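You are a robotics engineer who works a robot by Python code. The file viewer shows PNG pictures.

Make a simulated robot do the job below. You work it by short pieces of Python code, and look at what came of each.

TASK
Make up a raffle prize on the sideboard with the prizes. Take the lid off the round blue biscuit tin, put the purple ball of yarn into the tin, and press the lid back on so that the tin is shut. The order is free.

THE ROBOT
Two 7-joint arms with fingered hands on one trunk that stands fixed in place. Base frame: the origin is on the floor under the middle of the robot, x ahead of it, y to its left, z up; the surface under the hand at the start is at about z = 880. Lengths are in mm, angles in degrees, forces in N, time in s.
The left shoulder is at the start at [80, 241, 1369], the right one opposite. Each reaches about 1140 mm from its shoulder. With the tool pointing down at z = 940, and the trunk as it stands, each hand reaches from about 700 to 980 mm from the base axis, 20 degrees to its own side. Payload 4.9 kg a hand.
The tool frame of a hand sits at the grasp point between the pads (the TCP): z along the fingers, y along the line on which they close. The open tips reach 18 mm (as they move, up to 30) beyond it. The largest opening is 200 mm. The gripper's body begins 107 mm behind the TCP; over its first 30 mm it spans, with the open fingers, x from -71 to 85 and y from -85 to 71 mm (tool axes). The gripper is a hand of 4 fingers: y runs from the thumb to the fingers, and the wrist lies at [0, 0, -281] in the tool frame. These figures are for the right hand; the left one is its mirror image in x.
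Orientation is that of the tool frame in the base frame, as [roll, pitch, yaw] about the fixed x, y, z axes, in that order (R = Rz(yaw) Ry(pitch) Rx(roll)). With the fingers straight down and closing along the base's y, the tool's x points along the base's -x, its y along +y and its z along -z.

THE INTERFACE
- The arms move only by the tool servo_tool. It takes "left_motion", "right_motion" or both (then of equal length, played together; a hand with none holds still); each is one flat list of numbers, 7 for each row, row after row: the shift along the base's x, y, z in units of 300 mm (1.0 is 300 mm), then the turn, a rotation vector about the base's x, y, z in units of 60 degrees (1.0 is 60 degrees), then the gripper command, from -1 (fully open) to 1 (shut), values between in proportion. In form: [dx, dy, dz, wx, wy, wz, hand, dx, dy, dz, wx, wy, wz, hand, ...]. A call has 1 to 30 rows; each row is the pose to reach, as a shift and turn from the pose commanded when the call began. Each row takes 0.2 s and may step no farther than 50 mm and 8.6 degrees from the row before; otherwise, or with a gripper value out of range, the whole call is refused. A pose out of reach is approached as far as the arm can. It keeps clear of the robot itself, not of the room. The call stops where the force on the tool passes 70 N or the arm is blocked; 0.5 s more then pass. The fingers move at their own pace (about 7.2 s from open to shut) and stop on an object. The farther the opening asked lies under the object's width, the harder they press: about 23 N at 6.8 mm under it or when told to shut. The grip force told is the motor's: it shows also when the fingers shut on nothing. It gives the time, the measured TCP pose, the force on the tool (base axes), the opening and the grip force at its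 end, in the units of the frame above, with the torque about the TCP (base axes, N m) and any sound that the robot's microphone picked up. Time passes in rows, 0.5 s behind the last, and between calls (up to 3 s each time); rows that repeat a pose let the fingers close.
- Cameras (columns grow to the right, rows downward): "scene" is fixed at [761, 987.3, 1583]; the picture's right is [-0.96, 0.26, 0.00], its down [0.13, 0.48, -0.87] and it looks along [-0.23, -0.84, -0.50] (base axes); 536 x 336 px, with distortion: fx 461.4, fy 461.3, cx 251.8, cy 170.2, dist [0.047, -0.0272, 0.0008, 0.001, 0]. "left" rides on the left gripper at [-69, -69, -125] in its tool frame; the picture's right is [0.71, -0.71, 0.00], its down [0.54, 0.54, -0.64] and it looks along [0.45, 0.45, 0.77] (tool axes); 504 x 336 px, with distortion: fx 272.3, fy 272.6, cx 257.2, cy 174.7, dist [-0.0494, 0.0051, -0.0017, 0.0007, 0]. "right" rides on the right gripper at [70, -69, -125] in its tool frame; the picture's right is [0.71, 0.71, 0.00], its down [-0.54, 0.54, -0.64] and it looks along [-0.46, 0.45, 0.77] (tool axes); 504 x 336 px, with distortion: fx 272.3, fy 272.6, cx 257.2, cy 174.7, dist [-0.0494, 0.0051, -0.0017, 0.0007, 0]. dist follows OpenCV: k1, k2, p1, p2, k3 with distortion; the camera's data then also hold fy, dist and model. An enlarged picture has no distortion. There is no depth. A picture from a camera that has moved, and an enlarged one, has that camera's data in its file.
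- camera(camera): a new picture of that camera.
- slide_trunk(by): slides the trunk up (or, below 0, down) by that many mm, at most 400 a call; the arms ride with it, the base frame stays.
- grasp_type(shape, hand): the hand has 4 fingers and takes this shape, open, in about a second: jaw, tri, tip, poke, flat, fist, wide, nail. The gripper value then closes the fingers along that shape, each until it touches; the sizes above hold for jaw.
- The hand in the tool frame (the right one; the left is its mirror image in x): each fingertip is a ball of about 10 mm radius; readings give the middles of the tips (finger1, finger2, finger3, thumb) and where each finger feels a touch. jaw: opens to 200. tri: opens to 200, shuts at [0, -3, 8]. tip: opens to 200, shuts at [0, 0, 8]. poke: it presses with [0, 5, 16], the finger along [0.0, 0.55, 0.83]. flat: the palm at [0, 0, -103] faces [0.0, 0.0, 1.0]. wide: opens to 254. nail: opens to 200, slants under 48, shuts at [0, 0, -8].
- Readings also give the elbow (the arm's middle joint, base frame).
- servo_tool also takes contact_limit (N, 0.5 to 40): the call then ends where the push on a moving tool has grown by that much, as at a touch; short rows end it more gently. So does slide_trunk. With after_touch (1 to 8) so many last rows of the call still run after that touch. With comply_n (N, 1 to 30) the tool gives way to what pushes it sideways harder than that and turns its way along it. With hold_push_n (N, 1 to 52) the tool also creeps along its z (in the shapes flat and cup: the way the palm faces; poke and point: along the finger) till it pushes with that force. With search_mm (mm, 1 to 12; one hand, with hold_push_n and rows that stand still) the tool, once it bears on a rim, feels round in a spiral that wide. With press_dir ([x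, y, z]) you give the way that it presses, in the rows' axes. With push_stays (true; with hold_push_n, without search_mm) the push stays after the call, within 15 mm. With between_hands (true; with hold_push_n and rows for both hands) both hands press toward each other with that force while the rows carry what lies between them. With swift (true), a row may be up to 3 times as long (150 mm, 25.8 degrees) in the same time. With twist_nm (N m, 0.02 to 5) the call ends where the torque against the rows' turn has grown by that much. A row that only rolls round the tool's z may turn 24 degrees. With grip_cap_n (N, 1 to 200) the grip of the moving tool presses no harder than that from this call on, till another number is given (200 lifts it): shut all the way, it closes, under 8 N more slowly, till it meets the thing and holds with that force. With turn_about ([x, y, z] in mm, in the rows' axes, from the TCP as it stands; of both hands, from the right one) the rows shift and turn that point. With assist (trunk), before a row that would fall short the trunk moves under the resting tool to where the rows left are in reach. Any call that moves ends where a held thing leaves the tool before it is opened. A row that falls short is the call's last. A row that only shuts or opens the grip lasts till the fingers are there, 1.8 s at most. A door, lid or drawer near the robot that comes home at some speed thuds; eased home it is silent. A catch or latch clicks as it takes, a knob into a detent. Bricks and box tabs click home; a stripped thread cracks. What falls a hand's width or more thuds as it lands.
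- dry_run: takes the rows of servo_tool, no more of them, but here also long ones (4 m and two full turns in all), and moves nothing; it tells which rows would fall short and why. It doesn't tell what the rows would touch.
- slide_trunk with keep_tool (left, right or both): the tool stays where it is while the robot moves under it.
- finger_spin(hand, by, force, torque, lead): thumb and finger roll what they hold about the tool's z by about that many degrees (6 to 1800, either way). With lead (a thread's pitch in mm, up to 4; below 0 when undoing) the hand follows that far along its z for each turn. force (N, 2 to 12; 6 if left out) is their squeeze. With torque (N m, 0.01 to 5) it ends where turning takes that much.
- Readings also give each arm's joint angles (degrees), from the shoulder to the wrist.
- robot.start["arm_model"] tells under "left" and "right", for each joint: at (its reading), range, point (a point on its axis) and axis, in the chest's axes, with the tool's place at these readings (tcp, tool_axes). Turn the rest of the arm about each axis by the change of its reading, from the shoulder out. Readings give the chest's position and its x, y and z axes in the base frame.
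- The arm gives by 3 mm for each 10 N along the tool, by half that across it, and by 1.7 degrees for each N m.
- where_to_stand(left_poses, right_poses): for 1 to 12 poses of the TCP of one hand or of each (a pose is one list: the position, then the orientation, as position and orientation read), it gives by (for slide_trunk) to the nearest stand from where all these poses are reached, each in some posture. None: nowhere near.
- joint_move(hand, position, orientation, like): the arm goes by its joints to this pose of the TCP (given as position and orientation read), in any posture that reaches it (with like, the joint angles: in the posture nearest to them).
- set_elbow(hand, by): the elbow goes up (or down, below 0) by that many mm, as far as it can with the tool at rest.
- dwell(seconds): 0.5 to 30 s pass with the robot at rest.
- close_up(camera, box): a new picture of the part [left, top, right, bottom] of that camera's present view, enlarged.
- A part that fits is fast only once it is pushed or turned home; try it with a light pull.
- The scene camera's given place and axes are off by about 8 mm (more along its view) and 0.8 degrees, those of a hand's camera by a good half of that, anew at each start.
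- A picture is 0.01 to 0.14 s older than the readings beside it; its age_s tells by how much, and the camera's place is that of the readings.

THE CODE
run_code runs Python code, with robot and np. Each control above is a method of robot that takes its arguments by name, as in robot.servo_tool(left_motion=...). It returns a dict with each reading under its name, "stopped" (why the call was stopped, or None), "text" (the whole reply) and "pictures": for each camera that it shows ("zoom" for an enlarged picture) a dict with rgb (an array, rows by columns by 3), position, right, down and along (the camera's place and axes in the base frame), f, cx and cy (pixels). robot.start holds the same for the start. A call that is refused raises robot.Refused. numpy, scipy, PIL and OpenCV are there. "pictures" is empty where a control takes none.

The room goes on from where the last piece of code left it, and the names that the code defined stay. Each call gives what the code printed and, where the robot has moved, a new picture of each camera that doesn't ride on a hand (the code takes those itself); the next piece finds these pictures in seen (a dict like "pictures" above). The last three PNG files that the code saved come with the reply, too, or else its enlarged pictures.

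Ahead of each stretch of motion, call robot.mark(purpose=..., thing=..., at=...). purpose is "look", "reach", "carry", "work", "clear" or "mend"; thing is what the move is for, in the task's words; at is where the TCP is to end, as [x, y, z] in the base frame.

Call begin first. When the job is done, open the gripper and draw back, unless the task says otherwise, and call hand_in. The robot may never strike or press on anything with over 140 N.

Request:
begin()

```text
The code runs in /workdir/runs/start0.
t: 0.0
left_position: [430.3, 609.9, 1270.2]
left_orientation: [180.0, -0.2, 180.0]
left_ft_force: [-0.4, 0.7, 0.3]
left_wrist_torque: [0.02, 0.0, -0.03]
left_width: 199.8
left_grasp_force: 0.1
left_shape: jaw
left_fingertips: [[-110.0, 0.5, 7.7], [-0.2, 110.1, 7.5], [109.5, -0.1, 8.2], [-0.5, -110.1, 7.7]]
left_joint angles: [-9.4, 104.2, 75.3, 114.5, -108.9, -97.0, -18.1]
left_elbow: [512.2, 208.4, 1488.3]
right_position: [744.5, -316.4, 1260.4]
right_orientation: [-179.9, 0.0, 179.9]
right_ft_force: [0.9, -0.4, -0.3]
right_wrist_torque: [-0.01, 0.0, 0.01]
right_width: 199.7
right_grasp_force: 0.0
right_shape: jaw
right_fingertips: [[108.5, -0.3, 8.1], [-0.1, 109.0, 8.3], [-109.6, -0.2, 8.2], [0.3, -109.0, 8.4]]
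right_joint angles: [44.1, 87.8, -64.2, 86.1, 85.5, -115.4, -49.6]
right_elbow: [427.1, -526.4, 1371.5]
trunk travel left (down, up): [-387.0, 453.0]
chest position: [6.4, 0.3, 1368.8]
chest axes: [[1.0, 0.0, -0.005], [0.0, 1.0, 0.0003], [0.005, -0.0003, 1.0]]
at 0 s; pictures: scene
```

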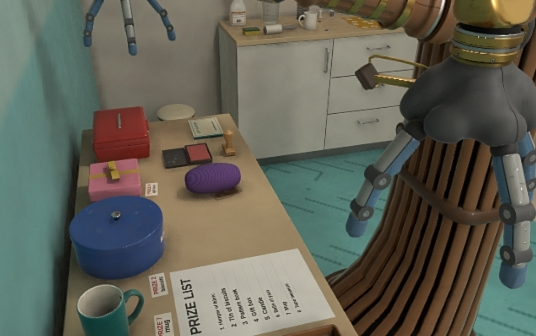

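```python
from PIL import Image
import json
print(robot.start.keys())
print({k:v for k,v in robot.start.items() if k not in('pictures','text')})
def save(p,name,s=2):
    im=Image.fromarray(np.asarray(p['rgb']).astype(np.uint8))
    im=im.resize((im.width*s,im.height*s),Image.LANCZOS); im.save(name)
P={}
for c in ['scene','left','right']:
    r=robot.camera(camera=c); p=r['pictures'][c]; P[c]=p
    print(c,{k:v for k,v in p.items() if k!='rgb'})
    save(p,c+'.png')
```

```text
dict_keys(['stopped', 'text', 't', 'left_position', 'left_orientation', 'left_ft_force', 'left_wrist_torque', 'left_width', 'left_grasp_force', 'left_shape', 'left_fingertips', 'left_joint angles', 'left_elbow', 'right_position', 'right_orientation', 'right_ft_force', 'right_wrist_torque', 'right_width', 'right_grasp_force', 'right_shape', 'right_fingertips', 'right_joint angles', 'right_elbow', 'trunk travel left (down, up)', 'chest position', 'chest axes', 'pictures', 'arm_model'])
{'stopped': None, 't': 0.0, 'left_position': [430.3, 609.9, 1270.2], 'left_orientation': [180.0, -0.2, 180.0], 'left_ft_force': [-0.4, 0.7, 0.3], 'left_wrist_torque': [0.02, 0.0, -0.03], 'left_width': 199.8, 'left_grasp_force': 0.1, 'left_shape': 'jaw', 'left_fingertips': [[-110.0, 0.5, 7.7], [-0.2, 110.1, 7.5], [109.5, -0.1, 8.2], [-0.5, -110.1, 7.7]], 'left_joint angles': [-9.4, 104.2, 75.3, 114.5, -108.9, -97.0, -18.1], 'left_elbow': [512.2, 208.4, 1488.3], 'right_position': [744.5, -316.4, 1260.4], 'right_orientation': [-179.9, 0.0, 179.9], 'right_ft_force': [0.9, -0.4, -0.3], 'right_wrist_torque': [-0.01, 0.0, 0.01], 'right_width': 199.7, 'right_grasp_force': 0.0, 'right_shape': 'jaw', 'right_fingertips': [[108.5, -0.3, 8.1], [-0.1, 109.0, 8.3], [-109.6, -0.2, 8.2], [0.3, -109.0, 8.4]], 'right_joint angles': [44.1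, 87.8, -64.2, 86.1, 85.5, -115.4, -49.6], 'right_elbow': [427.1, -526.4, 1371.5], 'trunk travel left (down, up)': [-387.0, 453.0], 'chest position': [6.4, 0.3, 1368.8], 'chest axes': [[1.0, 0.0, -0.005], [0.0, 1.0, 0.0003], [0.005, -0.0003, 1.0]], 'arm_model': {'left': {'at': [-9.4, 104.24, 75.34, 114.47, -108.92, -97.05, -18.07], 'range': [[-107.0, 107.0], [-66.0, 124.0], [-147.0, 147.0], [2.0, 147.0], [-164.0, 164.0], [-115.0, 115.0], [-172.0, 172.0]], 'point': [[72.5, 241.4, 110.8], [73.1, 241.4, 0.4], [201.2, 220.2, 34.1], [504.1, 210.6, 122.7], [501.0, 345.8, 152.2], [414.3, 610.7, 185.7], [414.9, 610.6, 115.7]], 'axis': [[-0.005, 0.0003, 1.0], [-0.1633, -0.9866, -0.0005], [-0.955, 0.1582, -0.2508], [-0.2808, -0.2104, 0.9364], [0.3088, -0.9436, -0.1195], [0.9507, 0.31, 0.0085], [-0.0091, 0.0004, 1.0]], 'slides': [False, False, False, False, False, False, False], 'tcp': [416.8, 610.6, -95.0], 'tool_axes': [[-1.0, 0.0001, -0.0091], [0.0001, 1.0, -0.0004], [0.0091, -0.0004, -1.0]]}, 'right': {'at': [44.14, 87.81, -64.19, 86.07, 85.5, -115.4, -49.62], 'range': [[-107.0, 107.0], [-66.0, 124.0], [-147.0, 147.0], [2.0, 147.0], [-164.0, 164.0], [-115.0, 115.0], [-172.0, 172.0]], 'point': [[72.5, -240.4, 110.9], [73.1, -240.5, 0.6], [169.3, -333.8, -4.0], [420.2, -525.4, 3.4], [538.4, -478.6, 58.1], [730.6, -314.3, 180.1], [731.2, -314.4, 110.1]], 'axis': [[0.005, -0.0003, -1.0], [-0.6964, -0.7176, -0.0033], [0.7173, -0.6959, -0.0344], [-0.2831, -0.3361, 0.8983], [0.6844, 0.5854, 0.4347], [0.6477, -0.7619, 0.0063], [0.009, -0.0006, -1.0]], 'slides': [False, False, False, False, False, False, False], 'tcp': [733.1, -314.5, -100.6], 'tool_axes': [[-1.0, 0.0001, -0.009], [0.0001, 1.0, -0.0006], [0.009, -0.0006, -1.0]]}}}
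scene {'position': array([ 761. ,  987.3, 1583. ]), 'right': array([-0.9644,  0.2646,  0.    ]), 'down': array([ 0.1319,  0.4806, -0.867 ]), 'along': array([-0.2294, -0.8361, -0.4983]), 'f': 461.4, 'cx': 251.8, 'cy': 170.2, 'fy': 461.3, 'dist': array([ 0.047 , -0.0272,  0.0008,  0.001 ,  0.    ]), 'model': 'radial', 'age_s': 0.072}
left {'position': array([ 498.9,  541.7, 1395.7]), 'right': array([-7.063e-01, -7.080e-01, -6.000e-04]), 'down': array([-0.5422,  0.5404,  0.6435]), 'along': array([-0.4553,  0.4547, -0.7655]), 'f': 272.3, 'cx': 257.2, 'cy': 174.7, 'fy': 272.6, 'dist': array([-0.0494,  0.0051, -0.0017,  0.0007,  0.    ]), 'model': 'radial', 'age_s': 0.047}
right {'position': array([ 676.4, -384.1, 1384.9]), 'right': array([-0.7074,  0.7068,  0.0013]), 'down': array([0.542 , 0.5412, 0.6429]), 'along': array([ 0.4536,  0.4555, -0.766 ]), 'f': 272.3, 'cx': 257.2, 'cy': 174.7, 'fy': 272.6, 'dist': array([-0.0494,  0.0051, -0.0017,  0.0007,  0.    ]), 'model': 'radial', 'age_s': 0.032}
at 0 s; pictures: scene.png, left.png, right.png
```

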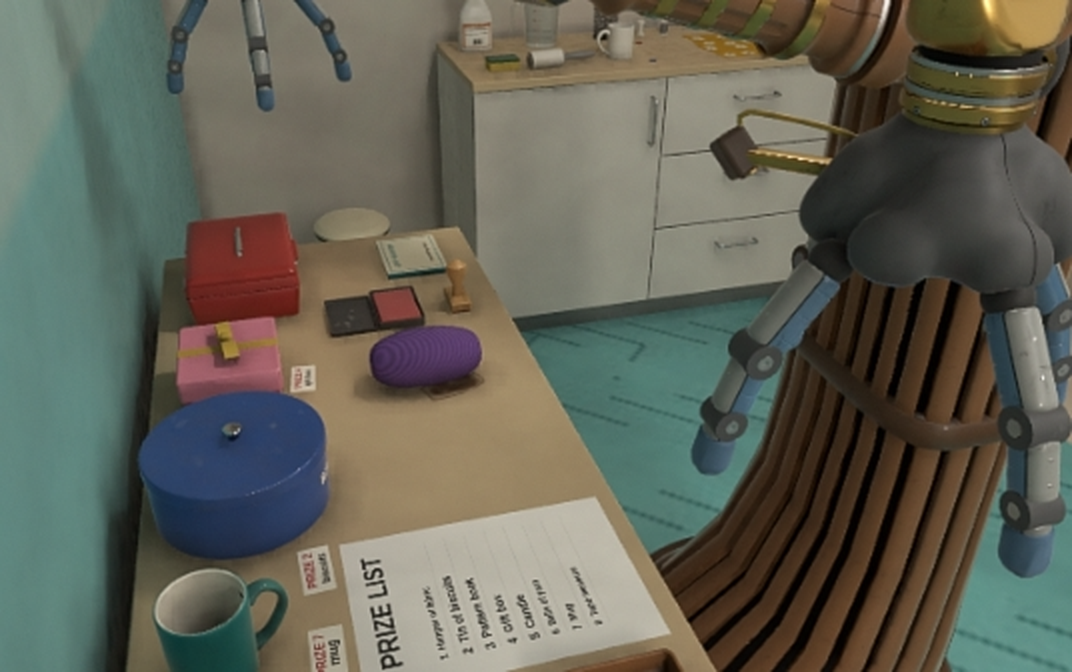

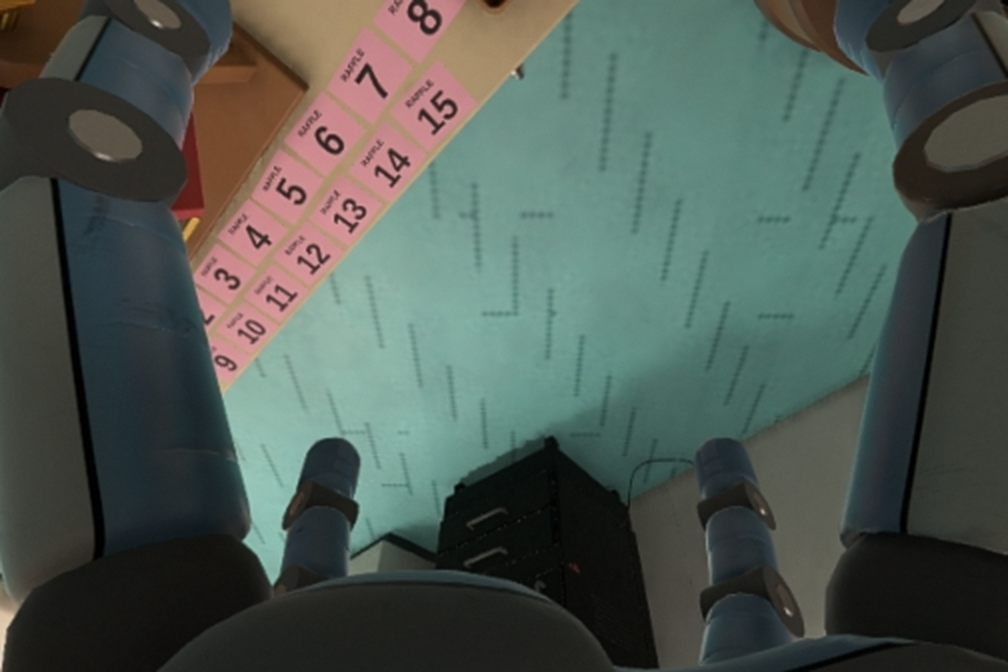

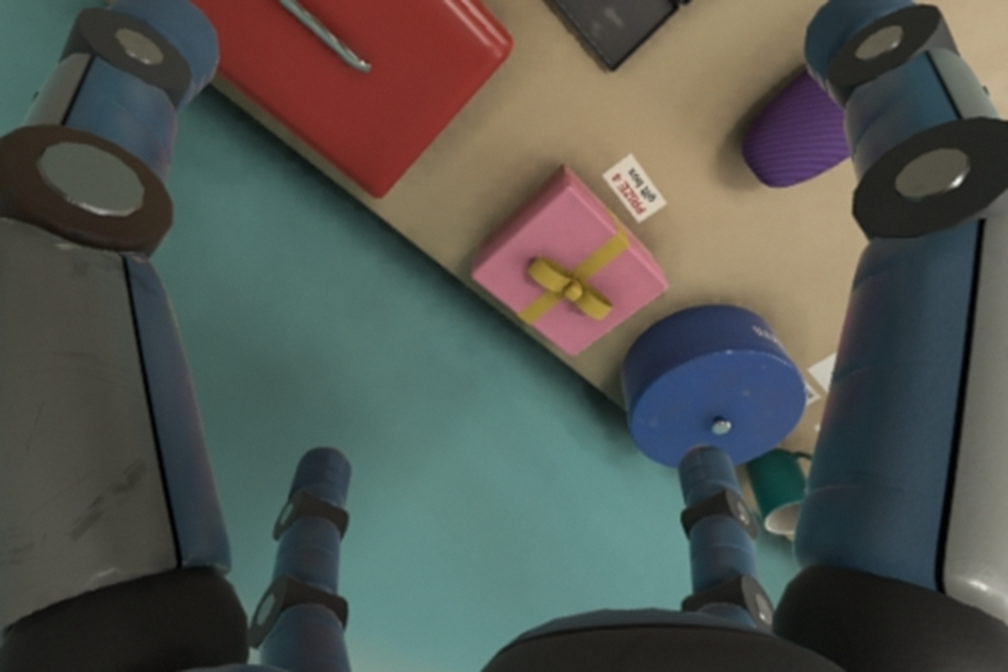

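```python
Z={}
def zoom(c,box,name,s=1):
    r=robot.close_up(camera=c,box=box); p=r['pictures']['zoom']; Z[name]=p
    print(name,p['rgb'].shape,{k:v for k,v in p.items() if k!='rgb'})
    save(p,name+'.png',s); return p
zoom('scene',[55,185,185,285],'s_tin',2)
zoom('scene',[170,145,260,210],'s_yarn',2)
zoom('right',[295,140,425,245],'r_tin',2)
```

```text
s_tin (332, 536, 3) {'position': array([ 761. ,  987.3, 1583. ]), 'right': array([-0.9644,  0.2646,  0.    ]), 'down': array([ 0.1319,  0.4806, -0.867 ]), 'along': array([-0.2294, -0.8361, -0.4983]), 'f': 1534.8, 'cx': 703.9, 'cy': -48.7, 'age_s': 0.072}
s_yarn (332, 536, 3) {'position': array([ 761. ,  987.3, 1583. ]), 'right': array([-0.9644,  0.2646,  0.    ]), 'down': array([ 0.1319,  0.4806, -0.867 ]), 'along': array([-0.2294, -0.8361, -0.4983]), 'f': 2355.7, 'cx': 455.4, 'cy': 128.5, 'age_s': 0.072}
r_tin (332, 504, 3) {'position': array([ 676.4, -384.1, 1384.9]), 'right': array([-0.7074,  0.7068,  0.0013]), 'down': array([0.542 , 0.5412, 0.6429]), 'along': array([ 0.4536,  0.4555, -0.766 ]), 'f': 843.6, 'cx': -72.3, 'cy': 108.7, 'age_s': 0.032}
at 0 s; pictures: s_tin.png, s_yarn.png, r_tin.png
```

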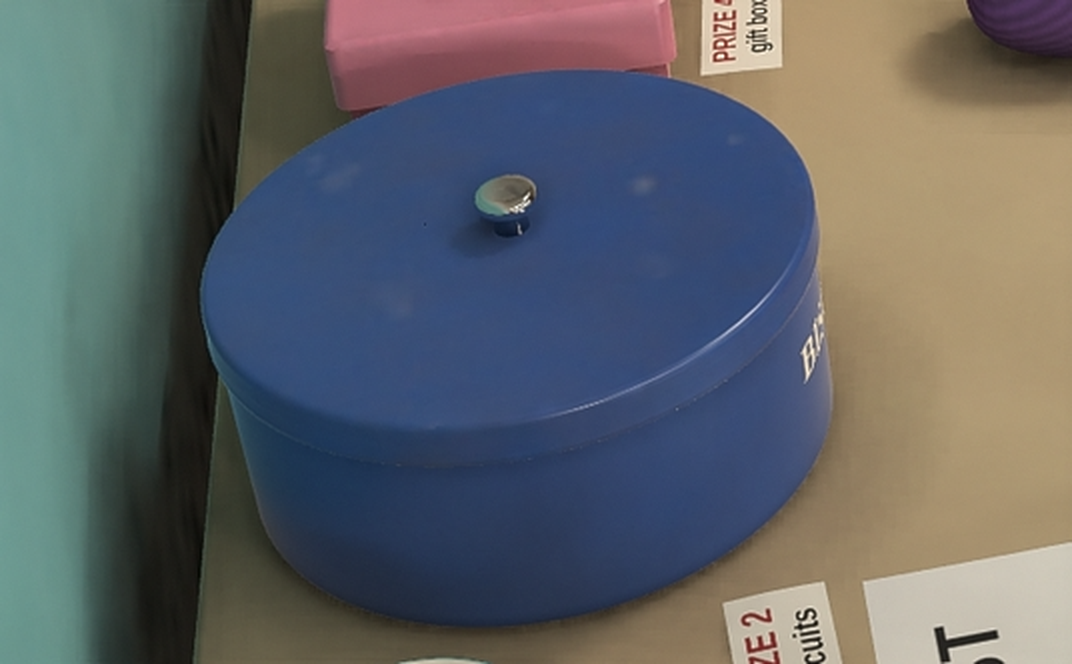

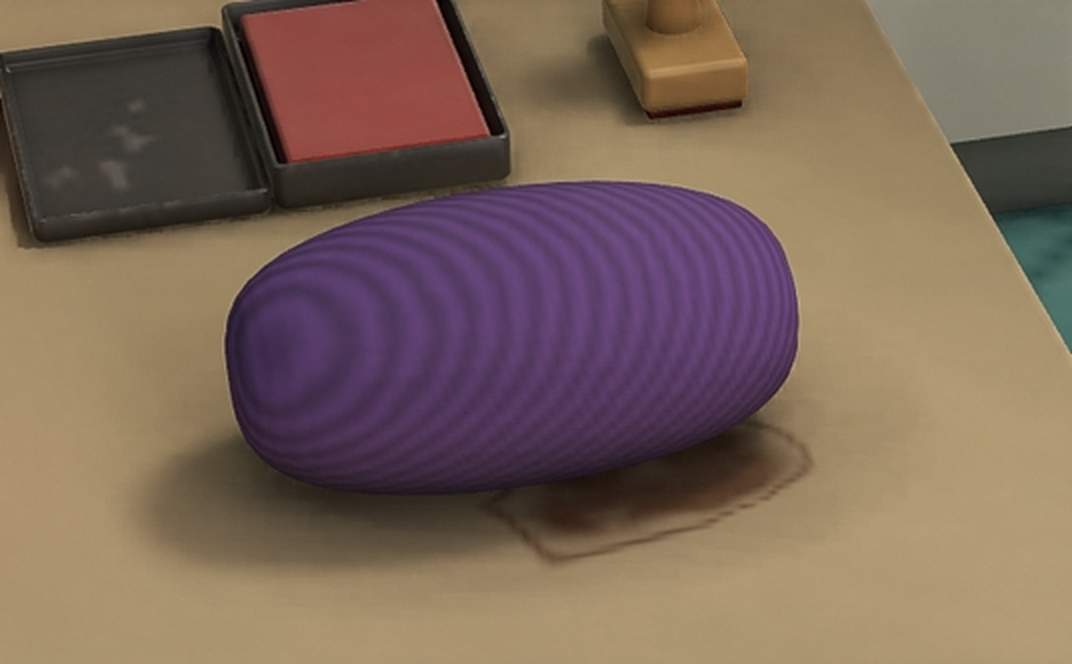

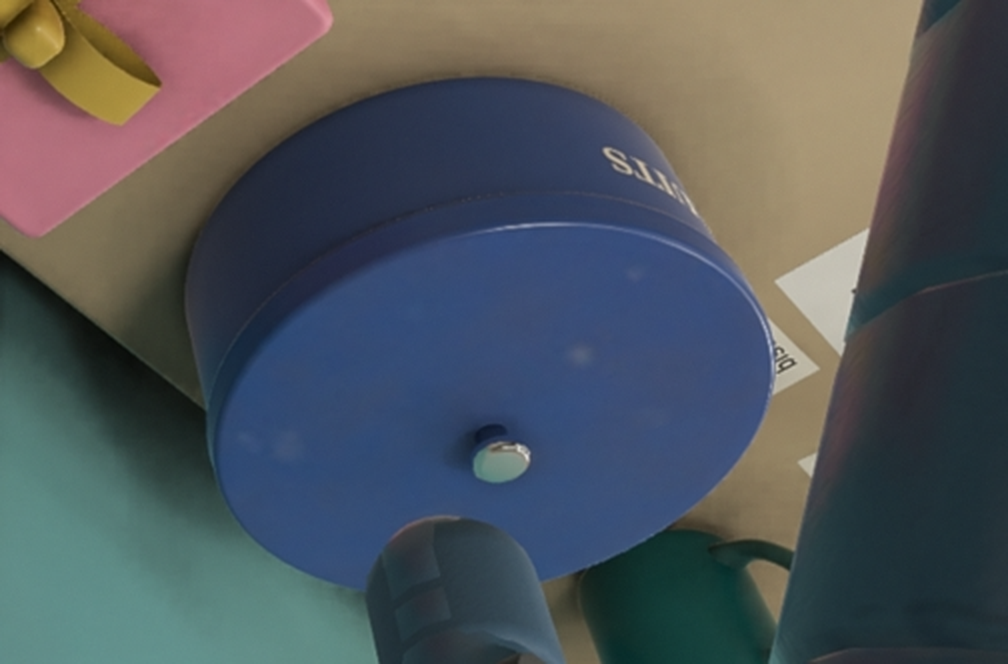

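```python
import cv2
from scipy.spatial.transform import Rotation as Rot
from scipy.optimize import least_squares
def ray(p,u,v):
    fy=p.get('fy',p['f'])
    if 'dist' in p:
        K=np.array([[p['f'],0,p['cx']],[0,fy,p['cy']],[0,0,1]])
        x,y=cv2.undistortPoints(np.array([[[u,v]]],float),K,np.array(p['dist'])).ravel()
    else:
        x=(u-p['cx'])/p['f'];y=(v-p['cy'])/fy
    d=np.array(p['along'])+x*np.array(p['right'])+y*np.array(p['down'])
    return np.array(p['position'],float),d/np.linalg.norm(d)
def proj(p,X):
    X=np.atleast_2d(X)-p['position']
    x=X@p['right'];y=X@p['down'];z=X@p['along']
    x=x/z;y=y/z
    if 'dist' in p:
        k1,k2,p1,p2,k3=p['dist'];r2=x*x+y*y
        q=1+k1*r2+k2*r2*r2+k3*r2**3
        x,y=x*q+2*p1*x*y+p2*(r2+2*x*x),y*q+p1*(r2+2*y*y)+2*p2*x*y
    return np.c_[p['cx']+p['f']*x,p['cy']+p.get('fy',p['f'])*y]
def onz(p,u,v,z):
    o,d=ray(p,u,v);return o+d*(z-o[2])/d[2]
def tri(*obs):
    A=np.zeros((3,3));b=np.zeros(3);rs=[]
    for p,u,v in obs:
        o,d=ray(p,u,v);M=np.eye(3)-np.outer(d,d);A+=M;b+=M@o;rs.append((o,M))
    X=np.linalg.solve(A,b)
    return X,[round(np.linalg.norm(M@(X-o)),1) for o,M in rs]
np.set_printoptions(precision=1,suppress=True)
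s=Z['s_tin'];r=Z['r_tin']
h=lambda u,v:(u/2-.25,v/2-.25)
print('knob top',tri((s,*h(506,192)),(r,*h(502,463))))
print('spot',tri((s,*h(643,185)),(r,*h(580,354))))
print('spot2',tri((s,*h(735,139)),(r,*h(635,273))))
print('spot3',tri((s,*h(340,176)),(r,*h(287,443))))
print('paper corner',tri((s,*h(864,581)),(r,*h(776,280))))
print('label corner',tri((s,*h(824,582)),(r,*h(819,369))))
for uv in [(864,581),(824,582),(723,603),(500,627),(270,540),(832,420),(197,640),(238,170)]: print(uv,onz(s,*h(*uv),880))
for uv in [(776,280),(819,369),(480,77),(186,290),(0,250),(205,410)]: print(uv,onz(r,*h(*uv),880))
y=Z['s_yarn']
for uv in [(228,360),(797,300),(510,335)]: print(uv,onz(y,*h(*uv),910))
zoom('right',[280,20,440,125],'r_yarn',2)
zoom('scene',[70,95,270,225],'s_far',2)
zoom('scene',[60,220,360,336],'s_near',2)
```

```text
knob top (array([830.4,  93. , 986.3]), [np.float64(1.0), np.float64(1.0)])
spot (array([786.9,  80. , 972.1]), [np.float64(1.5), np.float64(1.5)])
spot2 (array([754.6,  59.5, 971.9]), [np.float64(2.0), np.float64(2.0)])
spot3 (array([886.3,  46.5, 971.6]), [np.float64(0.1), np.float64(0.1)])
paper corner (array([733.5, 198.6, 883. ]), [np.float64(2.3), np.float64(2.3)])
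label corner (array([743.6, 225.7, 909.3]), [np.float64(1.1), np.float64(1.1)])
(864, 581) [731.2 195.5 880. ]
(824, 582) [744.  192.5 880. ]
(723, 603) [777.1 193.8 880. ]
(500, 627) [848.1 186.  880. ]
(270, 540) [922.3 122.3 880. ]
(832, 420) [732.5 109.1 880. ]
(197, 640) [942.9 166.2 880. ]
(238, 170) [ 944.5 -109.7  880. ]
(776, 280) [736.2 202.  880. ]
(819, 369) [746.6 263.3 880. ]
(480, 77) [766.8  29.9 880. ]
(186, 290) [907.8  37.8 880. ]
(0, 250) [946.7 -31.6 880. ]
(205, 410) [945.4  99.5 880. ]
(228, 360) [ 648.2 -137.1  910. ]
(797, 300) [ 488.7 -127.3  910. ]
(510, 335) [ 570.5 -129.7  910. ]
r_yarn (332, 504, 3) {'position': array([ 676.4, -384.1, 1384.9]), 'right': array([-0.7,  0.7,  0. ]), 'down': array([0.5, 0.5, 0.6]), 'along': array([ 0.5,  0.5, -0.8]), 'f': 821.7, 'cx': -67.9, 'cy': 481.6, 'age_s': 0.032}
s_far (332, 536, 3) {'position': array([ 761. ,  987.3, 1583. ]), 'right': array([-1. ,  0.3,  0. ]), 'down': array([ 0.1,  0.5, -0.9]), 'along': array([-0.2, -0.8, -0.5]), 'f': 1178.6, 'cx': 475.6, 'cy': 191.9, 'age_s': 0.072}
s_near (332, 536, 3) {'position': array([ 761. ,  987.3, 1583. ]), 'right': array([-1. ,  0.3,  0. ]), 'down': array([ 0.1,  0.5, -0.9]), 'along': array([-0.2, -0.8, -0.5]), 'f': 829.0, 'cx': 342.2, 'cy': 17.9, 'age_s': 0.072}
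at 0 s; pictures: r_yarn.png, s_far.png, s_near.png
```

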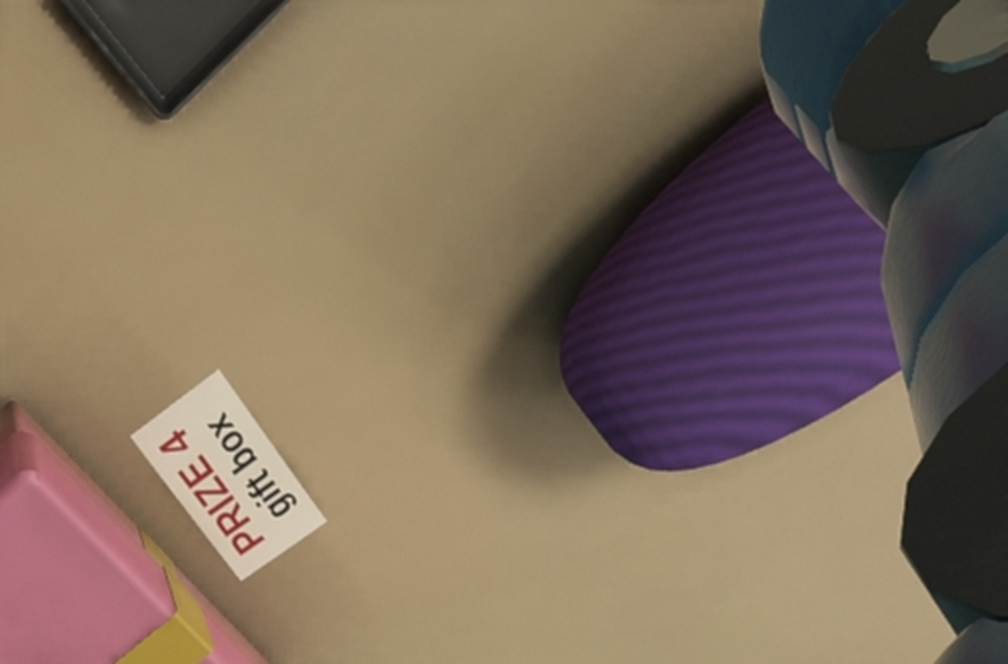

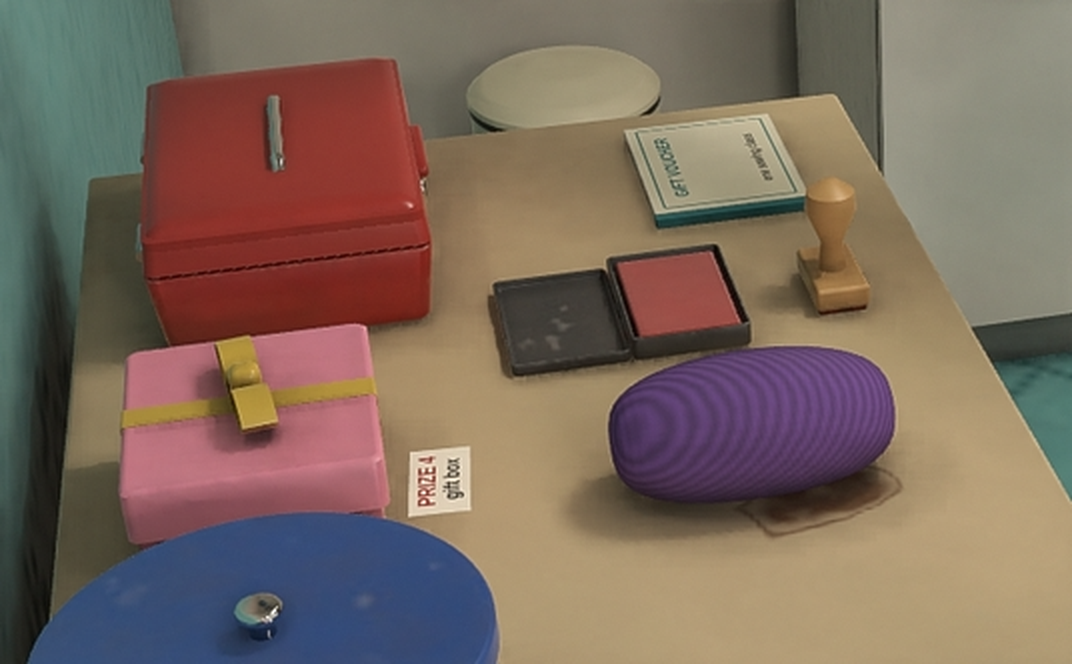

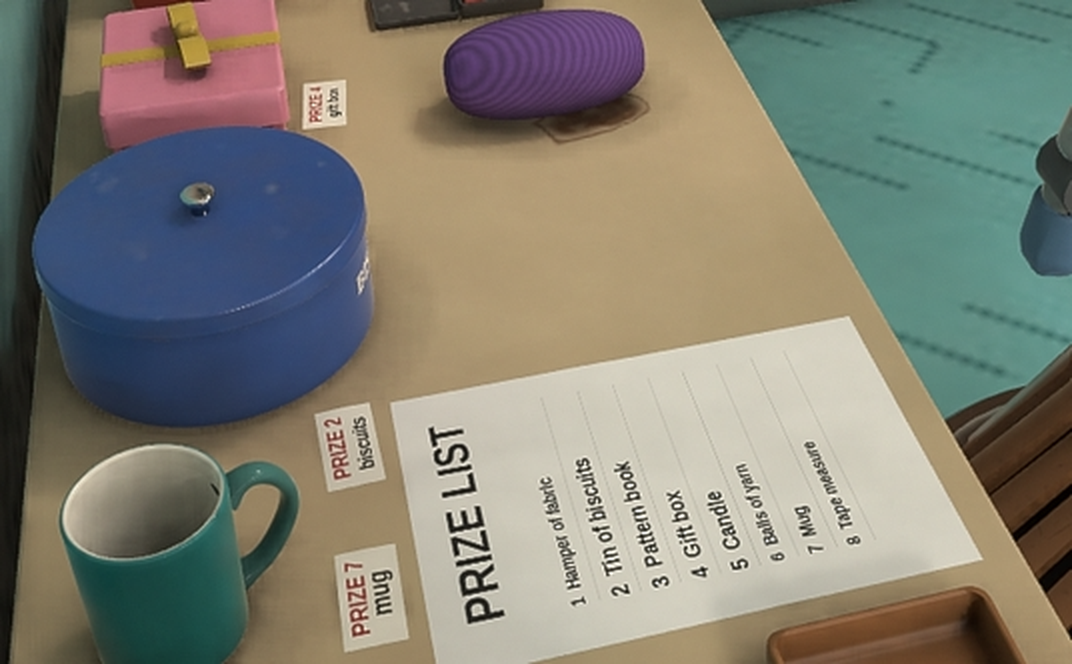

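```python
np.set_printoptions(precision=2,suppress=True)
sf=Z['s_far'];ry=Z['r_yarn']
# label corners PRIZE 4
for a,b in [((410,452),(131,436)),((470,446),(218,369)),((471,510),(327,521)),((408,517),(242,580)),((512,376),(163,120))]:
    print(tri((sf,*h(*a)),(ry,*h(*b))), onz(sf,*h(*a),880), onz(ry,*h(*b),880))
def fitc(pts):
    pts=np.array(pts)[:,:2]
    f=least_squares(lambda q:np.linalg.norm(pts-q[:2],axis=1)-q[2],[*pts.mean(0),100]);return f.x,np.abs(f.fun).max()
for z in (968,972):
    print(z,'scene lid',fitc([onz(s,*h(*uv),z) for uv in [(202,295),(232,212),(300,150),(400,99),(500,75),(580,69),(680,82),(760,122),(805,190),(790,270),(700,352),(570,410),(430,428),(300,405),(230,360)]]))
    print(z,'right lid',fitc([onz(r,*h(*uv),z) for uv in [(216,440),(240,365),(320,285),(420,240),(530,225),(640,232),(720,270),(768,340),(765,415),(720,485),(660,533),(560,576),(350,586),(280,560),(232,510)]]))
print('base s',fitc([onz(s,*h(*uv),880) for uv in [(270,542),(320,588),(400,618),(500,627),(600,611),(700,570),(780,510),(825,445)]]))
print('base r',fitc([onz(r,*h(*uv),880) for uv in [(186,290),(200,225),(260,160),(340,108),(420,82),(500,76),(580,92),(640,128)]]))
# yarn silhouettes
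def mask(p):
    a=np.asarray(p['rgb']).astype(float)
    m=((a[...,2]>a[...,1]*1.2)&(a[...,0]>a[...,1]*1.15)&(a[...,2]>a[...,0]*0.9)).astype(np.uint8)
    m=cv2.morphologyEx(m,cv2.MORPH_OPEN,np.ones((3,3)))
    c,_=cv2.findContours(m,cv2.RETR_EXTERNAL,cv2.CHAIN_APPROX_NONE)
    return max(c,key=cv2.contourArea)[:,0,:]
cs=mask(y);cr=mask(ry)
cr=cr[(cr[:,0]<375)|((cr[:,1]>190)&(cr[:,0]<440))]
def resid(q,sets):
    cx,cy,a,b,c,th,n=q;out=[]
    R=Rot.from_euler('z',th,degrees=True).as_matrix();C=np.array([cx,cy,880+c])
    for o,D in sets:
        t0=(C-o)@D.T
        T=t0[:,None]+np.linspace(-70,70,141)[None]
        X=(o+D[:,None,:]*T[...,None]-C)@R
        F=(np.abs(X[...,0]/a)**n+((X[...,1]/b)**2+(X[...,2]/c)**2)**(n/2))**(1/n)
        out.append((F.min(1)-1)*40)
    return np.concatenate(out)
def rays(p,c): return (np.array(p['position']),np.array([ray(p,*uv)[1] for uv in c]))
sets=[rays(y,cs[::8]),rays(ry,cr[::5])]
f=least_squares(resid,[575,-125,75,35,32,0,2.5],args=(sets,));print('yarn',f.x,np.abs(f.fun).mean())
for uv in [(100,108),(85,45),(78,0)]:
    o,d=ray(P['scene'],*uv);print('corner',[ (o+d*(yy-o[1])/d[1]) for yy in (-2000,-2500)])
print('cabinet foot',onz(P['scene'],262,164,0),onz(P['scene'],350,152,0),'top back',onz(P['scene'],219,21,900),onz(P['scene'],237,45,900))
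for yaw in (180,135,90,45,225,270):
    print(yaw,robot.where_to_stand(left_poses=[[830,93,990,180,0,yaw],[700,330,1080,180,0,yaw]])['text'],'|',robot.where_to_stand(right_poses=[[575,-125,915,180,0,yaw],[830,93,915,180,0,yaw],[830,93,1040,180,0,yaw]])['text'])
```

```text
(array([ 757.98, -182.48,  890.38]), [np.float64(2.3), np.float64(2.3)]) [ 755.64 -199.28  880.  ] [ 762.05 -178.32  880.  ]
(array([ 725.59, -180.06,  890.34]), [np.float64(3.0), np.float64(3.0)]) [ 722.04 -196.87  880.  ] [ 729.7  -175.94  880.  ]
(array([ 731.  , -115.27,  888.79]), [np.float64(2.8), np.float64(2.8)]) [ 727.82 -128.69  880.  ] [ 734.8  -110.61  880.  ]
(array([ 763.59, -117.73,  888.53]), [np.float64(2.0), np.float64(2.0)]) [ 761.6  -130.69  880.  ] [ 767.17 -113.18  880.  ]
(array([ 694.45, -246.91,  894.19]), [np.float64(3.0), np.float64(3.0)]) [ 690.07 -272.    880.  ] [ 698.03 -243.13  880.  ]
968 scene lid (array([830.45,  91.26, 100.53]), np.float64(1.9796058752062038))
968 right lid (array([832.41,  94.69,  97.87]), np.float64(2.7005984671040864))
972 scene lid (array([830.  ,  97.08,  99.88]), np.float64(1.966730388461798))
972 right lid (array([830.92,  90.09,  96.93]), np.float64(2.6746872327943123))
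base s (array([829.42,  88.53,  98.78]), np.float64(0.5407294375191753))
base r (array([833.73,  99.62,  97.03]), np.float64(1.3822287484572655))
yarn [ 575.69 -107.5    81.02   38.11   41.97    2.31    2.54] 1.097061019561644
corner [array([  969.28, -2000.  ,   427.69]), array([ 1004.14, -2500.  ,   234.32])]
corner [array([  990.16, -2000.  ,   837.97]), array([ 1028.52, -2500.  ,   713.27])]
corner [array([  982.85, -2000.  ,  1095.56]), array([ 1019.98, -2500.  ,  1013.97])]
cabinet foot [  -60.32 -1734.41     0.  ] [ -737.24 -1737.29     0.  ] top back [  126.18 -2162.22   900.  ] [  154.23 -1538.08   900.  ]
180 by: 0.0 | by: None
135 by: 0.0 | by: None
90 by: 0.0 | by: None
45 by: 0.0 | by: None
225 by: 0.0 | by: None
270 by: 0.0 | by: None
at 0 s; pictures: scene
```

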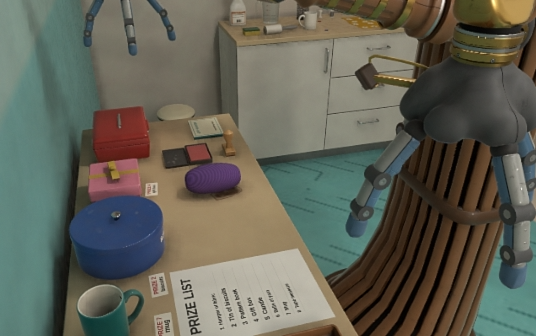

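```python
for hand in ('right','left'):
  for pos in ([575,-110,915],[575,-110,1040],[830,93,915],[830,93,990],[830,93,1060],[600,80,915]):
    print(hand,pos,[robot.where_to_stand(**{hand+'_poses':[pos+[180,0,yaw]]}).get('by') for yaw in (180,135,225)])
print(robot.where_to_stand(right_poses=[[575,-110,915,180,0,135]]))
```

```text
right [575, -110, 915] [0.0, 0.0, 0.0]
right [575, -110, 1040] [0.0, 0.0, 0.0]
right [830, 93, 915] [None, None, None]
right [830, 93, 990] [None, None, None]
right [830, 93, 1060] [None, None, None]
right [600, 80, 915] [0.0, 0.0, 0.0]
left [575, -110, 915] [0.0, 0.0, 0.0]
left [575, -110, 1040] [0.0, 0.0, 0.0]
left [830, 93, 915] [-100.0, -100.0, -100.0]
left [830, 93, 990] [0.0, 0.0, 0.0]
left [830, 93, 1060] [0.0, 0.0, 0.0]
left [600, 80, 915] [0.0, 0.0, 0.0]
{'stopped': None, 'text': 'by: 0.0', 'by': 0.0, 'pictures': {}}
at 0 s; pictures: scene
```

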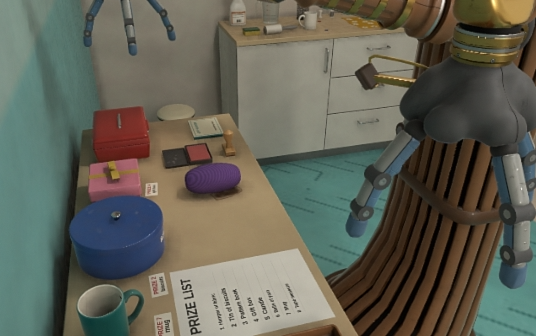

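```python
AM=robot.start['arm_model']
st=dict(robot.start)
def Rm(rpy): return Rot.from_euler('xyz',rpy,degrees=True)
def fk(hand,q,chest=None,full=False):
    m=AM[hand];R=np.eye(3);t=np.zeros(3);pts=[]
    for i in range(7):
        a=np.array(m['axis'][i]);p=np.array(m['point'][i]);pts.append(R@p+t)
        Ri=Rot.from_rotvec(a/np.linalg.norm(a)*np.radians(q[i]-m['at'][i])).as_matrix()
        t=t+R@(p-Ri@p);R=R@Ri
    C=np.array(st['chest axes']).T;c=np.array(st['chest position'] if chest is None else chest)
    pos=C@(R@np.array(m['tcp'])+t)+c;Ro=C@R@np.array(m['tool_axes']).T
    if full: return pos,Ro,np.array(pts)@C.T+c
    return pos,Ro
for hd in ('left','right'): print(fk(hd,st[hd+'_joint angles']))
for e in (2,10,20,30,40,50):
    q=list(AM['left']['at']);q[3]=e;_,_,pts=fk('left',q,full=True);print(e,np.linalg.norm(pts[5]-pts[1]))
def rowsfor(hand,poses,p0=None,R0=None):
    p0=np.array(st[hand+'_position']) if p0 is None else p0
    R0=Rm(st[hand+'_orientation']) if R0 is None else R0
    out=[]
    for p,R,g in poses:
        out+=list((np.array(p)-p0)/300)+list(np.degrees((R*R0.inv()).as_rotvec())/60)+[g]
    return [float(v) for v in out]
for yaw in (135,225):
    print(robot.dry_run(right_motion=rowsfor('right',[([575,-110,1040],Rm([180,0,yaw]),-1),([575,-110,915],Rm([180,0,yaw]),-1),([575,-110,1040],Rm([180,0,yaw]),-1),([830,93,1040],Rm([180,0,yaw]),-1),([830,93,925],Rm([180,0,yaw]),-1)]))['text'])
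for yaw in (90,135,180,225):
    print(robot.dry_run(left_motion=rowsfor('left',[([830,93,1100],Rm([180,0,yaw]),-1),([830,93,985],Rm([180,0,yaw]),-1),([830,93,925],Rm([180,0,yaw]),-1)]))['text'])
```

```text
(array([ 422.45,  611.25, 1271.92]), array([[-1., -0.,  0.],
       [ 0.,  1.,  0.],
       [-0.,  0., -1.]]))
(array([ 738.94, -313.57, 1264.3 ]), array([[-1., -0.,  0.],
       [-0.,  1., -0.],
       [-0., -0., -1.]]))
2 861.276127239326
10 863.914918698067
20 861.3042412426084
30 852.1488024864271
40 836.5186348690008
50 814.5333329075506
every row is in reach
right fingertips at the last pose, as now bent (base frame): [[753.0, 171.0, 918.0], [907.0, 172.0, 919.0], [907.0, 18.0, 918.0], [752.0, 17.0, 918.0]]
every row is in reach
right fingertips at the last pose, as now bent (base frame): [[753.0, 17.0, 918.0], [753.0, 171.0, 919.0], [907.0, 172.0, 918.0], [908.0, 17.0, 918.0]]
every row is in reach
left fingertips at the last pose, as now bent (base frame): [[828.0, -17.0, 918.0], [938.0, 93.0, 917.0], [828.0, 203.0, 917.0], [718.0, 93.0, 917.0]]
every row is in reach
left fingertips at the last pose, as now bent (base frame): [[906.0, 15.0, 918.0], [906.0, 171.0, 917.0], [750.0, 171.0, 917.0], [750.0, 15.0, 917.0]]
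every row is in reach
left fingertips at the last pose, as now bent (base frame): [[938.0, 93.0, 918.0], [828.0, 203.0, 917.0], [718.0, 93.0, 917.0], [828.0, -17.0, 917.0]]
every row is in reach
left fingertips at the last pose, as now bent (base frame): [[906.0, 171.0, 918.0], [750.0, 171.0, 917.0], [750.0, 15.0, 917.0], [906.0, 15.0, 917.0]]
at 0 s; pictures: scene
```

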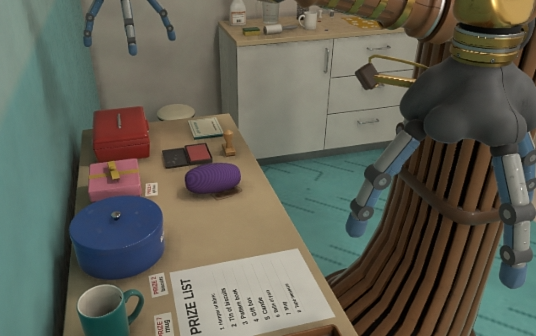

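```python
from scipy.interpolate import CubicSpline, PchipInterpolator
from scipy.spatial.transform import Slerp
G=lambda w: float(np.clip(1-w/100,-1,1))
def upd(r):
    st.update({k:v for k,v in r.items() if k!='pictures'}); print(r['text']); return r
def bez(ctrl,n=400):
    c=np.array(ctrl,float);t=np.linspace(0,1,n)[:,None,None]
    c=np.repeat(c[None],n,0)
    while c.shape[1]>1: c=c[:,:-1]*(1-t)+c[:,1:]*t
    return c[:,0]
def timed(path,n,ramp=0.3):
    path=np.array(path,float)
    L=np.r_[0,np.cumsum(np.linalg.norm(np.diff(path,axis=0),axis=1))]
    t=(np.arange(n)+.5)/n
    v=np.minimum(1,np.minimum(t,1-t)/ramp);v=np.sin(v*np.pi/2);u=np.cumsum(v)/v.sum()
    return np.array([[np.interp(x*L[-1],L,path[:,k]) for k in range(3)] for x in u]),u
def plan(hand,path,R1,g,n,ramp=0.3):
    pts,u=timed(path,n,ramp);R0=Rm(st[hand+'_orientation'])
    R1=R0 if R1 is None else R1
    sl=Slerp([0,1],Rot.concatenate([R0,R1]))
    gs=g if hasattr(g,'__len__') else [g]*n
    return rowsfor(hand,[(p,sl(min(1,x)),gg) for p,x,gg in zip(pts,u,gs)])
def stepinfo(rows):
    a=np.vstack([np.zeros(7),np.array(rows).reshape(-1,7)]);d=np.diff(a,axis=0)
    return np.linalg.norm(d[:,:3],axis=1).max()*300,np.linalg.norm(d[:,3:6],axis=1).max()*60
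pos=lambda hd: np.array(st[hd+'_position'],float)
goal=[831,93,1055]
rows=plan('left',bez([pos('left'),[600,390,1250],[831,93,1200],goal]),Rm([180,0,180]),[G(w) for w in np.maximum(60,200-6.5*np.arange(1,26))],25)
print(stepinfo(rows));d=robot.dry_run(left_motion=rows);print(d['text'])
if 'every row' in d['text']:
    robot.mark(purpose='reach',thing='lid of the round blue biscuit tin',at=[831,93,992])
    upd(robot.servo_tool(left_motion=rows))
    P['l1']=robot.camera(camera='left')['pictures']['left'];save(P['l1'],'l1.png')
    print(proj(P['l1'],[831,93,986]))
```

```text
(np.float64(37.037111623538756), np.float64(0.010221409929713722))
every row is in reach
left fingertips at the last pose, as now bent (base frame): [[939.0, 93.0, 1048.0], [829.0, 203.0, 1047.0], [719.0, 93.0, 1047.0], [829.0, -17.0, 1047.0]]
t: 6.2
left_position: [828.7, 91.9, 1055.6]
left_orientation: [179.9, 0.1, -179.9]
left_ft_force: [0.3, 0.5, -0.5]
left_wrist_torque: [-0.01, 0.03, 0.0]
left_width: 60.7
left_grasp_force: 0.0
left_shape: jaw
left_fingertips: [[-38.5, -0.3, 8.1], [-0.7, 38.9, 7.9], [39.8, -0.4, 7.7], [0.4, -39.9, 9.1]]
left_joint angles: [-44.3, 87.2, 89.9, 69.2, -87.1, -88.7, 65.1]
left_elbow: [428.4, -40.8, 1350.0]
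right_position: [746.0, -315.9, 1259.6]
right_orientation: [180.0, 0.0, 179.9]
right_ft_force: [0.4, 0.8, -0.2]
right_wrist_torque: [0.0, -0.02, 0.0]
right_width: 199.7
right_grasp_force: 0.0
right_shape: jaw
right_fingertips: [[108.5, -0.3, 8.1], [-0.1, 109.0, 8.3], [-109.6, -0.2, 8.2], [0.3, -109.0, 8.4]]
right_joint angles: [44.1, 87.8, -64.2, 86.2, 85.5, -115.5, -49.4]
right_elbow: [422.6, -526.1, 1371.5]
left joints allow a turn about the tool's z of: [240.0, -100.0]
trunk travel left (down, up): [-387.0, 453.0]
chest position: [7.3, -3.9, 1370.1]
chest axes: [[1.0, 0.0, -0.0056], [0.0, 1.0, 0.0022], [0.0056, -0.0022, 1.0]]
[[256.02 106.9 ]]
at 6 s; pictures: scene, l1.png
```

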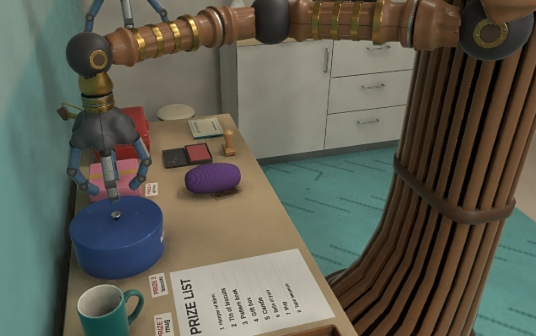

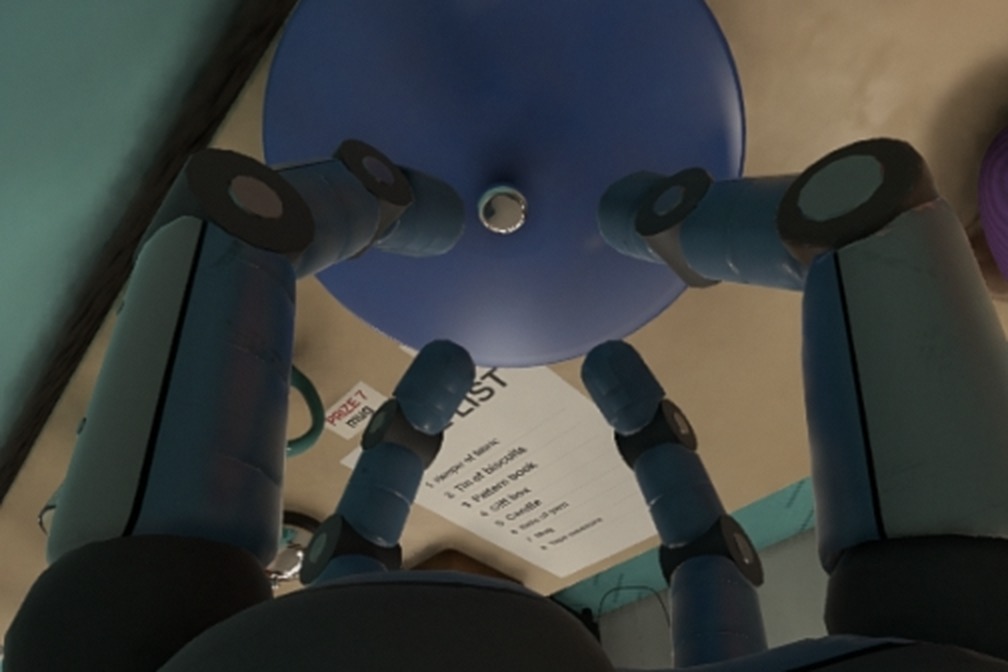

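```python
zoom('left',[170,70,360,220],'l_knob',2)
zoom('scene',[70,165,160,230],'s_knob',2)
zoom('right',[330,190,430,270],'r_knob',2)
def tips(hd):
    return Rm(st[hd+'_orientation']).apply(np.array(st[hd+'_fingertips']))+pos(hd)
from PIL import ImageDraw
def overlay(name,pts,rad=None,s=2,p=None):
    p=Z[name] if p is None else p
    im=Image.fromarray(np.asarray(p['rgb']).astype(np.uint8));im=im.resize((im.width*s,im.height*s),Image.LANCZOS)
    im=im.point(lambda v:int(255*(v/255)**0.7))
    d=ImageDraw.Draw(im)
    for i,X in enumerate(np.atleast_2d(pts)):
        u,v=(proj(p,X)[0]+.5)*s-.5
        d.ellipse([u-1.5,v-1.5,u+1.5,v+1.5],fill='red')
        if rad:
            o=np.array(p['position']);a=(X-o)/np.linalg.norm(X-o);e1=np.cross(a,p['down']);e1/=np.linalg.norm(e1);e2=np.cross(a,e1)
            c=[tuple((proj(p,X+rad*(np.cos(t)*e1+np.sin(t)*e2))[0]+.5)*s-.5) for t in np.linspace(0,2*np.pi,40)]
            d.line(c,fill='yellow')
    im.save(name+'.png')
T=tips('left');print(T)
for n in ('l_knob','s_knob','r_knob'): overlay(n,np.vstack([T,[831,93,983]]),10)
```

```text
l_knob (332, 504, 3) {'position': array([ 897.1,   24.9, 1180.2]), 'right': array([-0.71, -0.71, -0.  ]), 'down': array([-0.54,  0.54,  0.64]), 'along': array([-0.45,  0.46, -0.77]), 'f': 596.4, 'cx': 234.6, 'cy': 231.6, 'age_s': 0.044}
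s_knob (332, 536, 3) {'position': array([ 761. ,  987.3, 1583. ]), 'right': array([-0.96,  0.26,  0.  ]), 'down': array([ 0.13,  0.48, -0.87]), 'along': array([-0.23, -0.84, -0.5 ]), 'f': 2361.8, 'cx': 965.3, 'cy': 26.5, 'age_s': 0.07}
r_knob (332, 504, 3) {'position': array([ 677.5, -386.1, 1385. ]), 'right': array([-0.71,  0.71,  0.  ]), 'down': array([0.54, 0.54, 0.64]), 'along': array([ 0.45,  0.45, -0.77]), 'f': 1093.8, 'cx': -250.9, 'cy': -62.0, 'age_s': 0.03}
[[ 867.21   91.68 1047.57]
 [ 829.35  130.81 1047.77]
 [ 788.91   91.44 1047.83]
 [ 828.39   52.02 1046.43]]
at 6 s; pictures: l_knob.png, s_knob.png, r_knob.png
```

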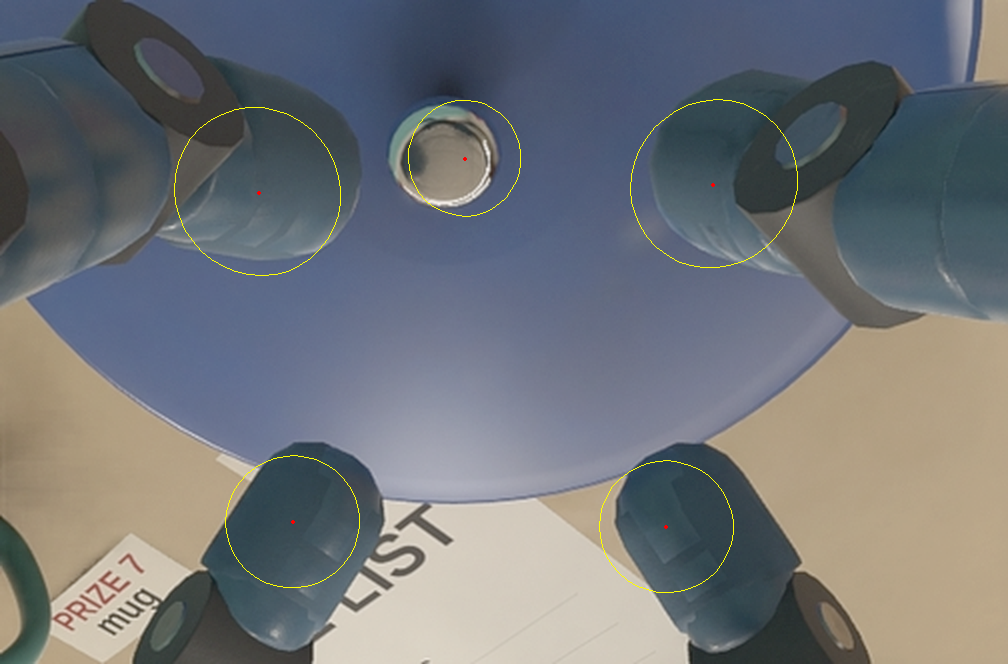

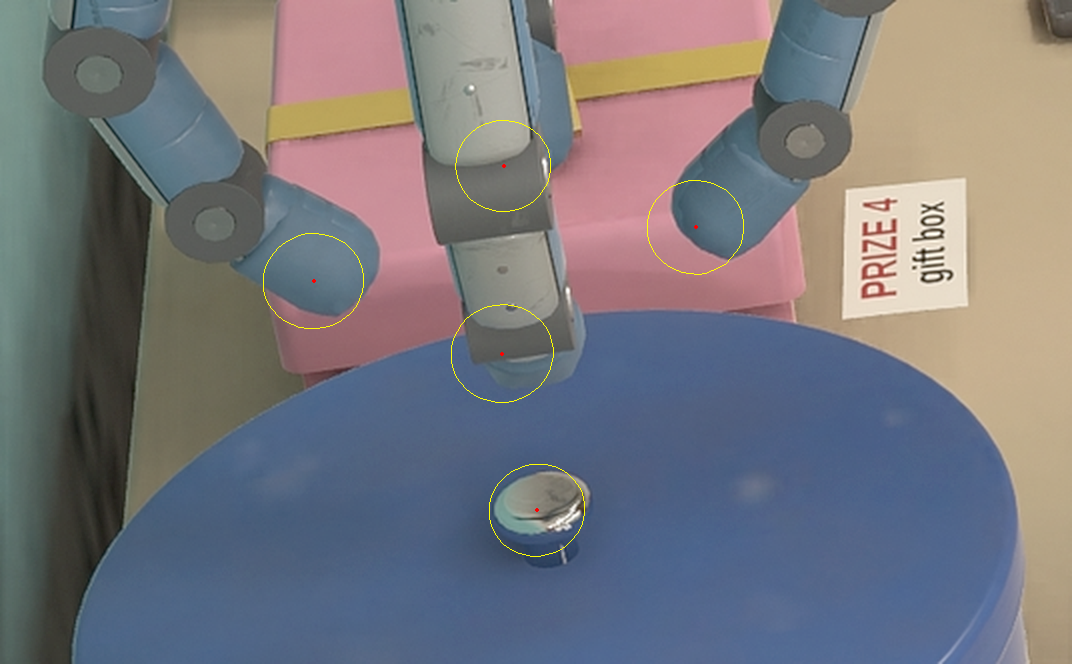

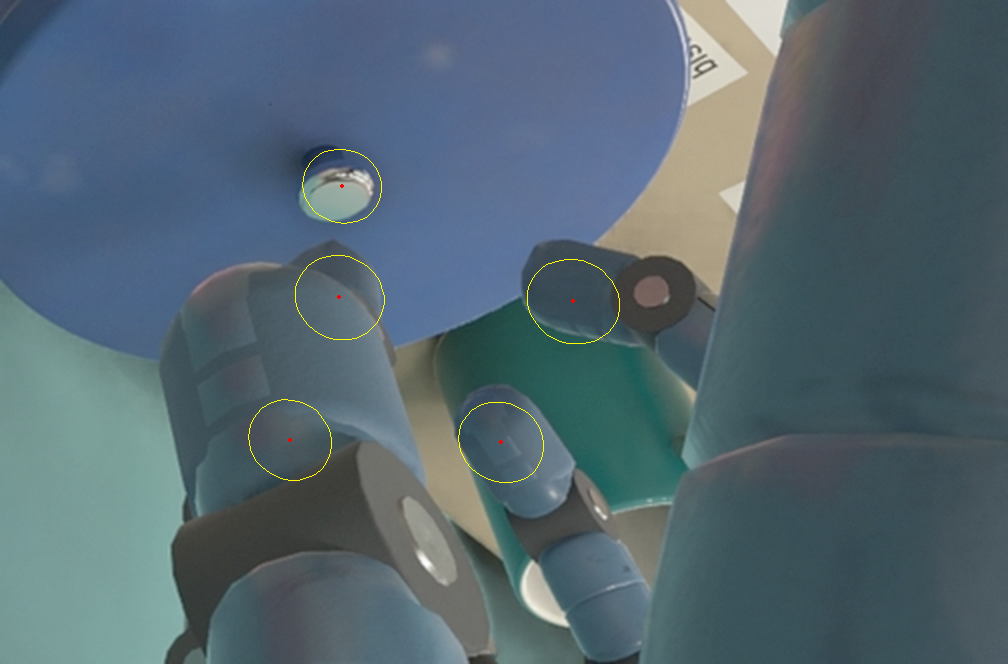

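```python
lk,sk,rk=Z['l_knob'],Z['s_knob'],Z['r_knob']
o=[(lk,*h(422,169)),(sk,*h(520,525)),(rk,*h(341,210))]
print(tri(*o),tri(o[0],o[1]),tri(o[0],o[2]),tri(o[1],o[2]),sep='\n')
o=[(sk,*h(755-22,486+19)),(rk,*h(437+3,55+18))];print('spot',tri(*o))
l1=P['l1']
for z in (968,971,974):
    print(z,fitc([onz(l1,*h(u-9.6,v+8),z) for u,v in [(296,4),(272,60),(263,120),(320,288),(390,340),(500,366),(570,358),(650,318),(735,190),(745,130),(733,55),(708,4)]]))
```

```text
(array([835.26,  99.39, 984.37]), [np.float64(0.2), np.float64(0.7), np.float64(0.6)])
(array([834.93,  99.37, 984.03]), [np.float64(0.4), np.float64(0.4)])
(array([835.64,  99.02, 984.97]), [np.float64(0.1), np.float64(0.1)])
(array([835.19,  99.47, 984.44]), [np.float64(0.6), np.float64(0.6)])
spot (array([791.64,  85.28, 971.82]), [np.float64(1.4), np.float64(1.4)])
968 (array([835.1 , 100.86,  97.88]), np.float64(1.947235638685413))
971 (array([835.97,  99.79,  96.49]), np.float64(1.9197063843955533))
974 (array([836.85,  98.71,  95.11]), np.float64(1.8921771357105541))
at 6 s; pictures: none, as the robot has not moved
```

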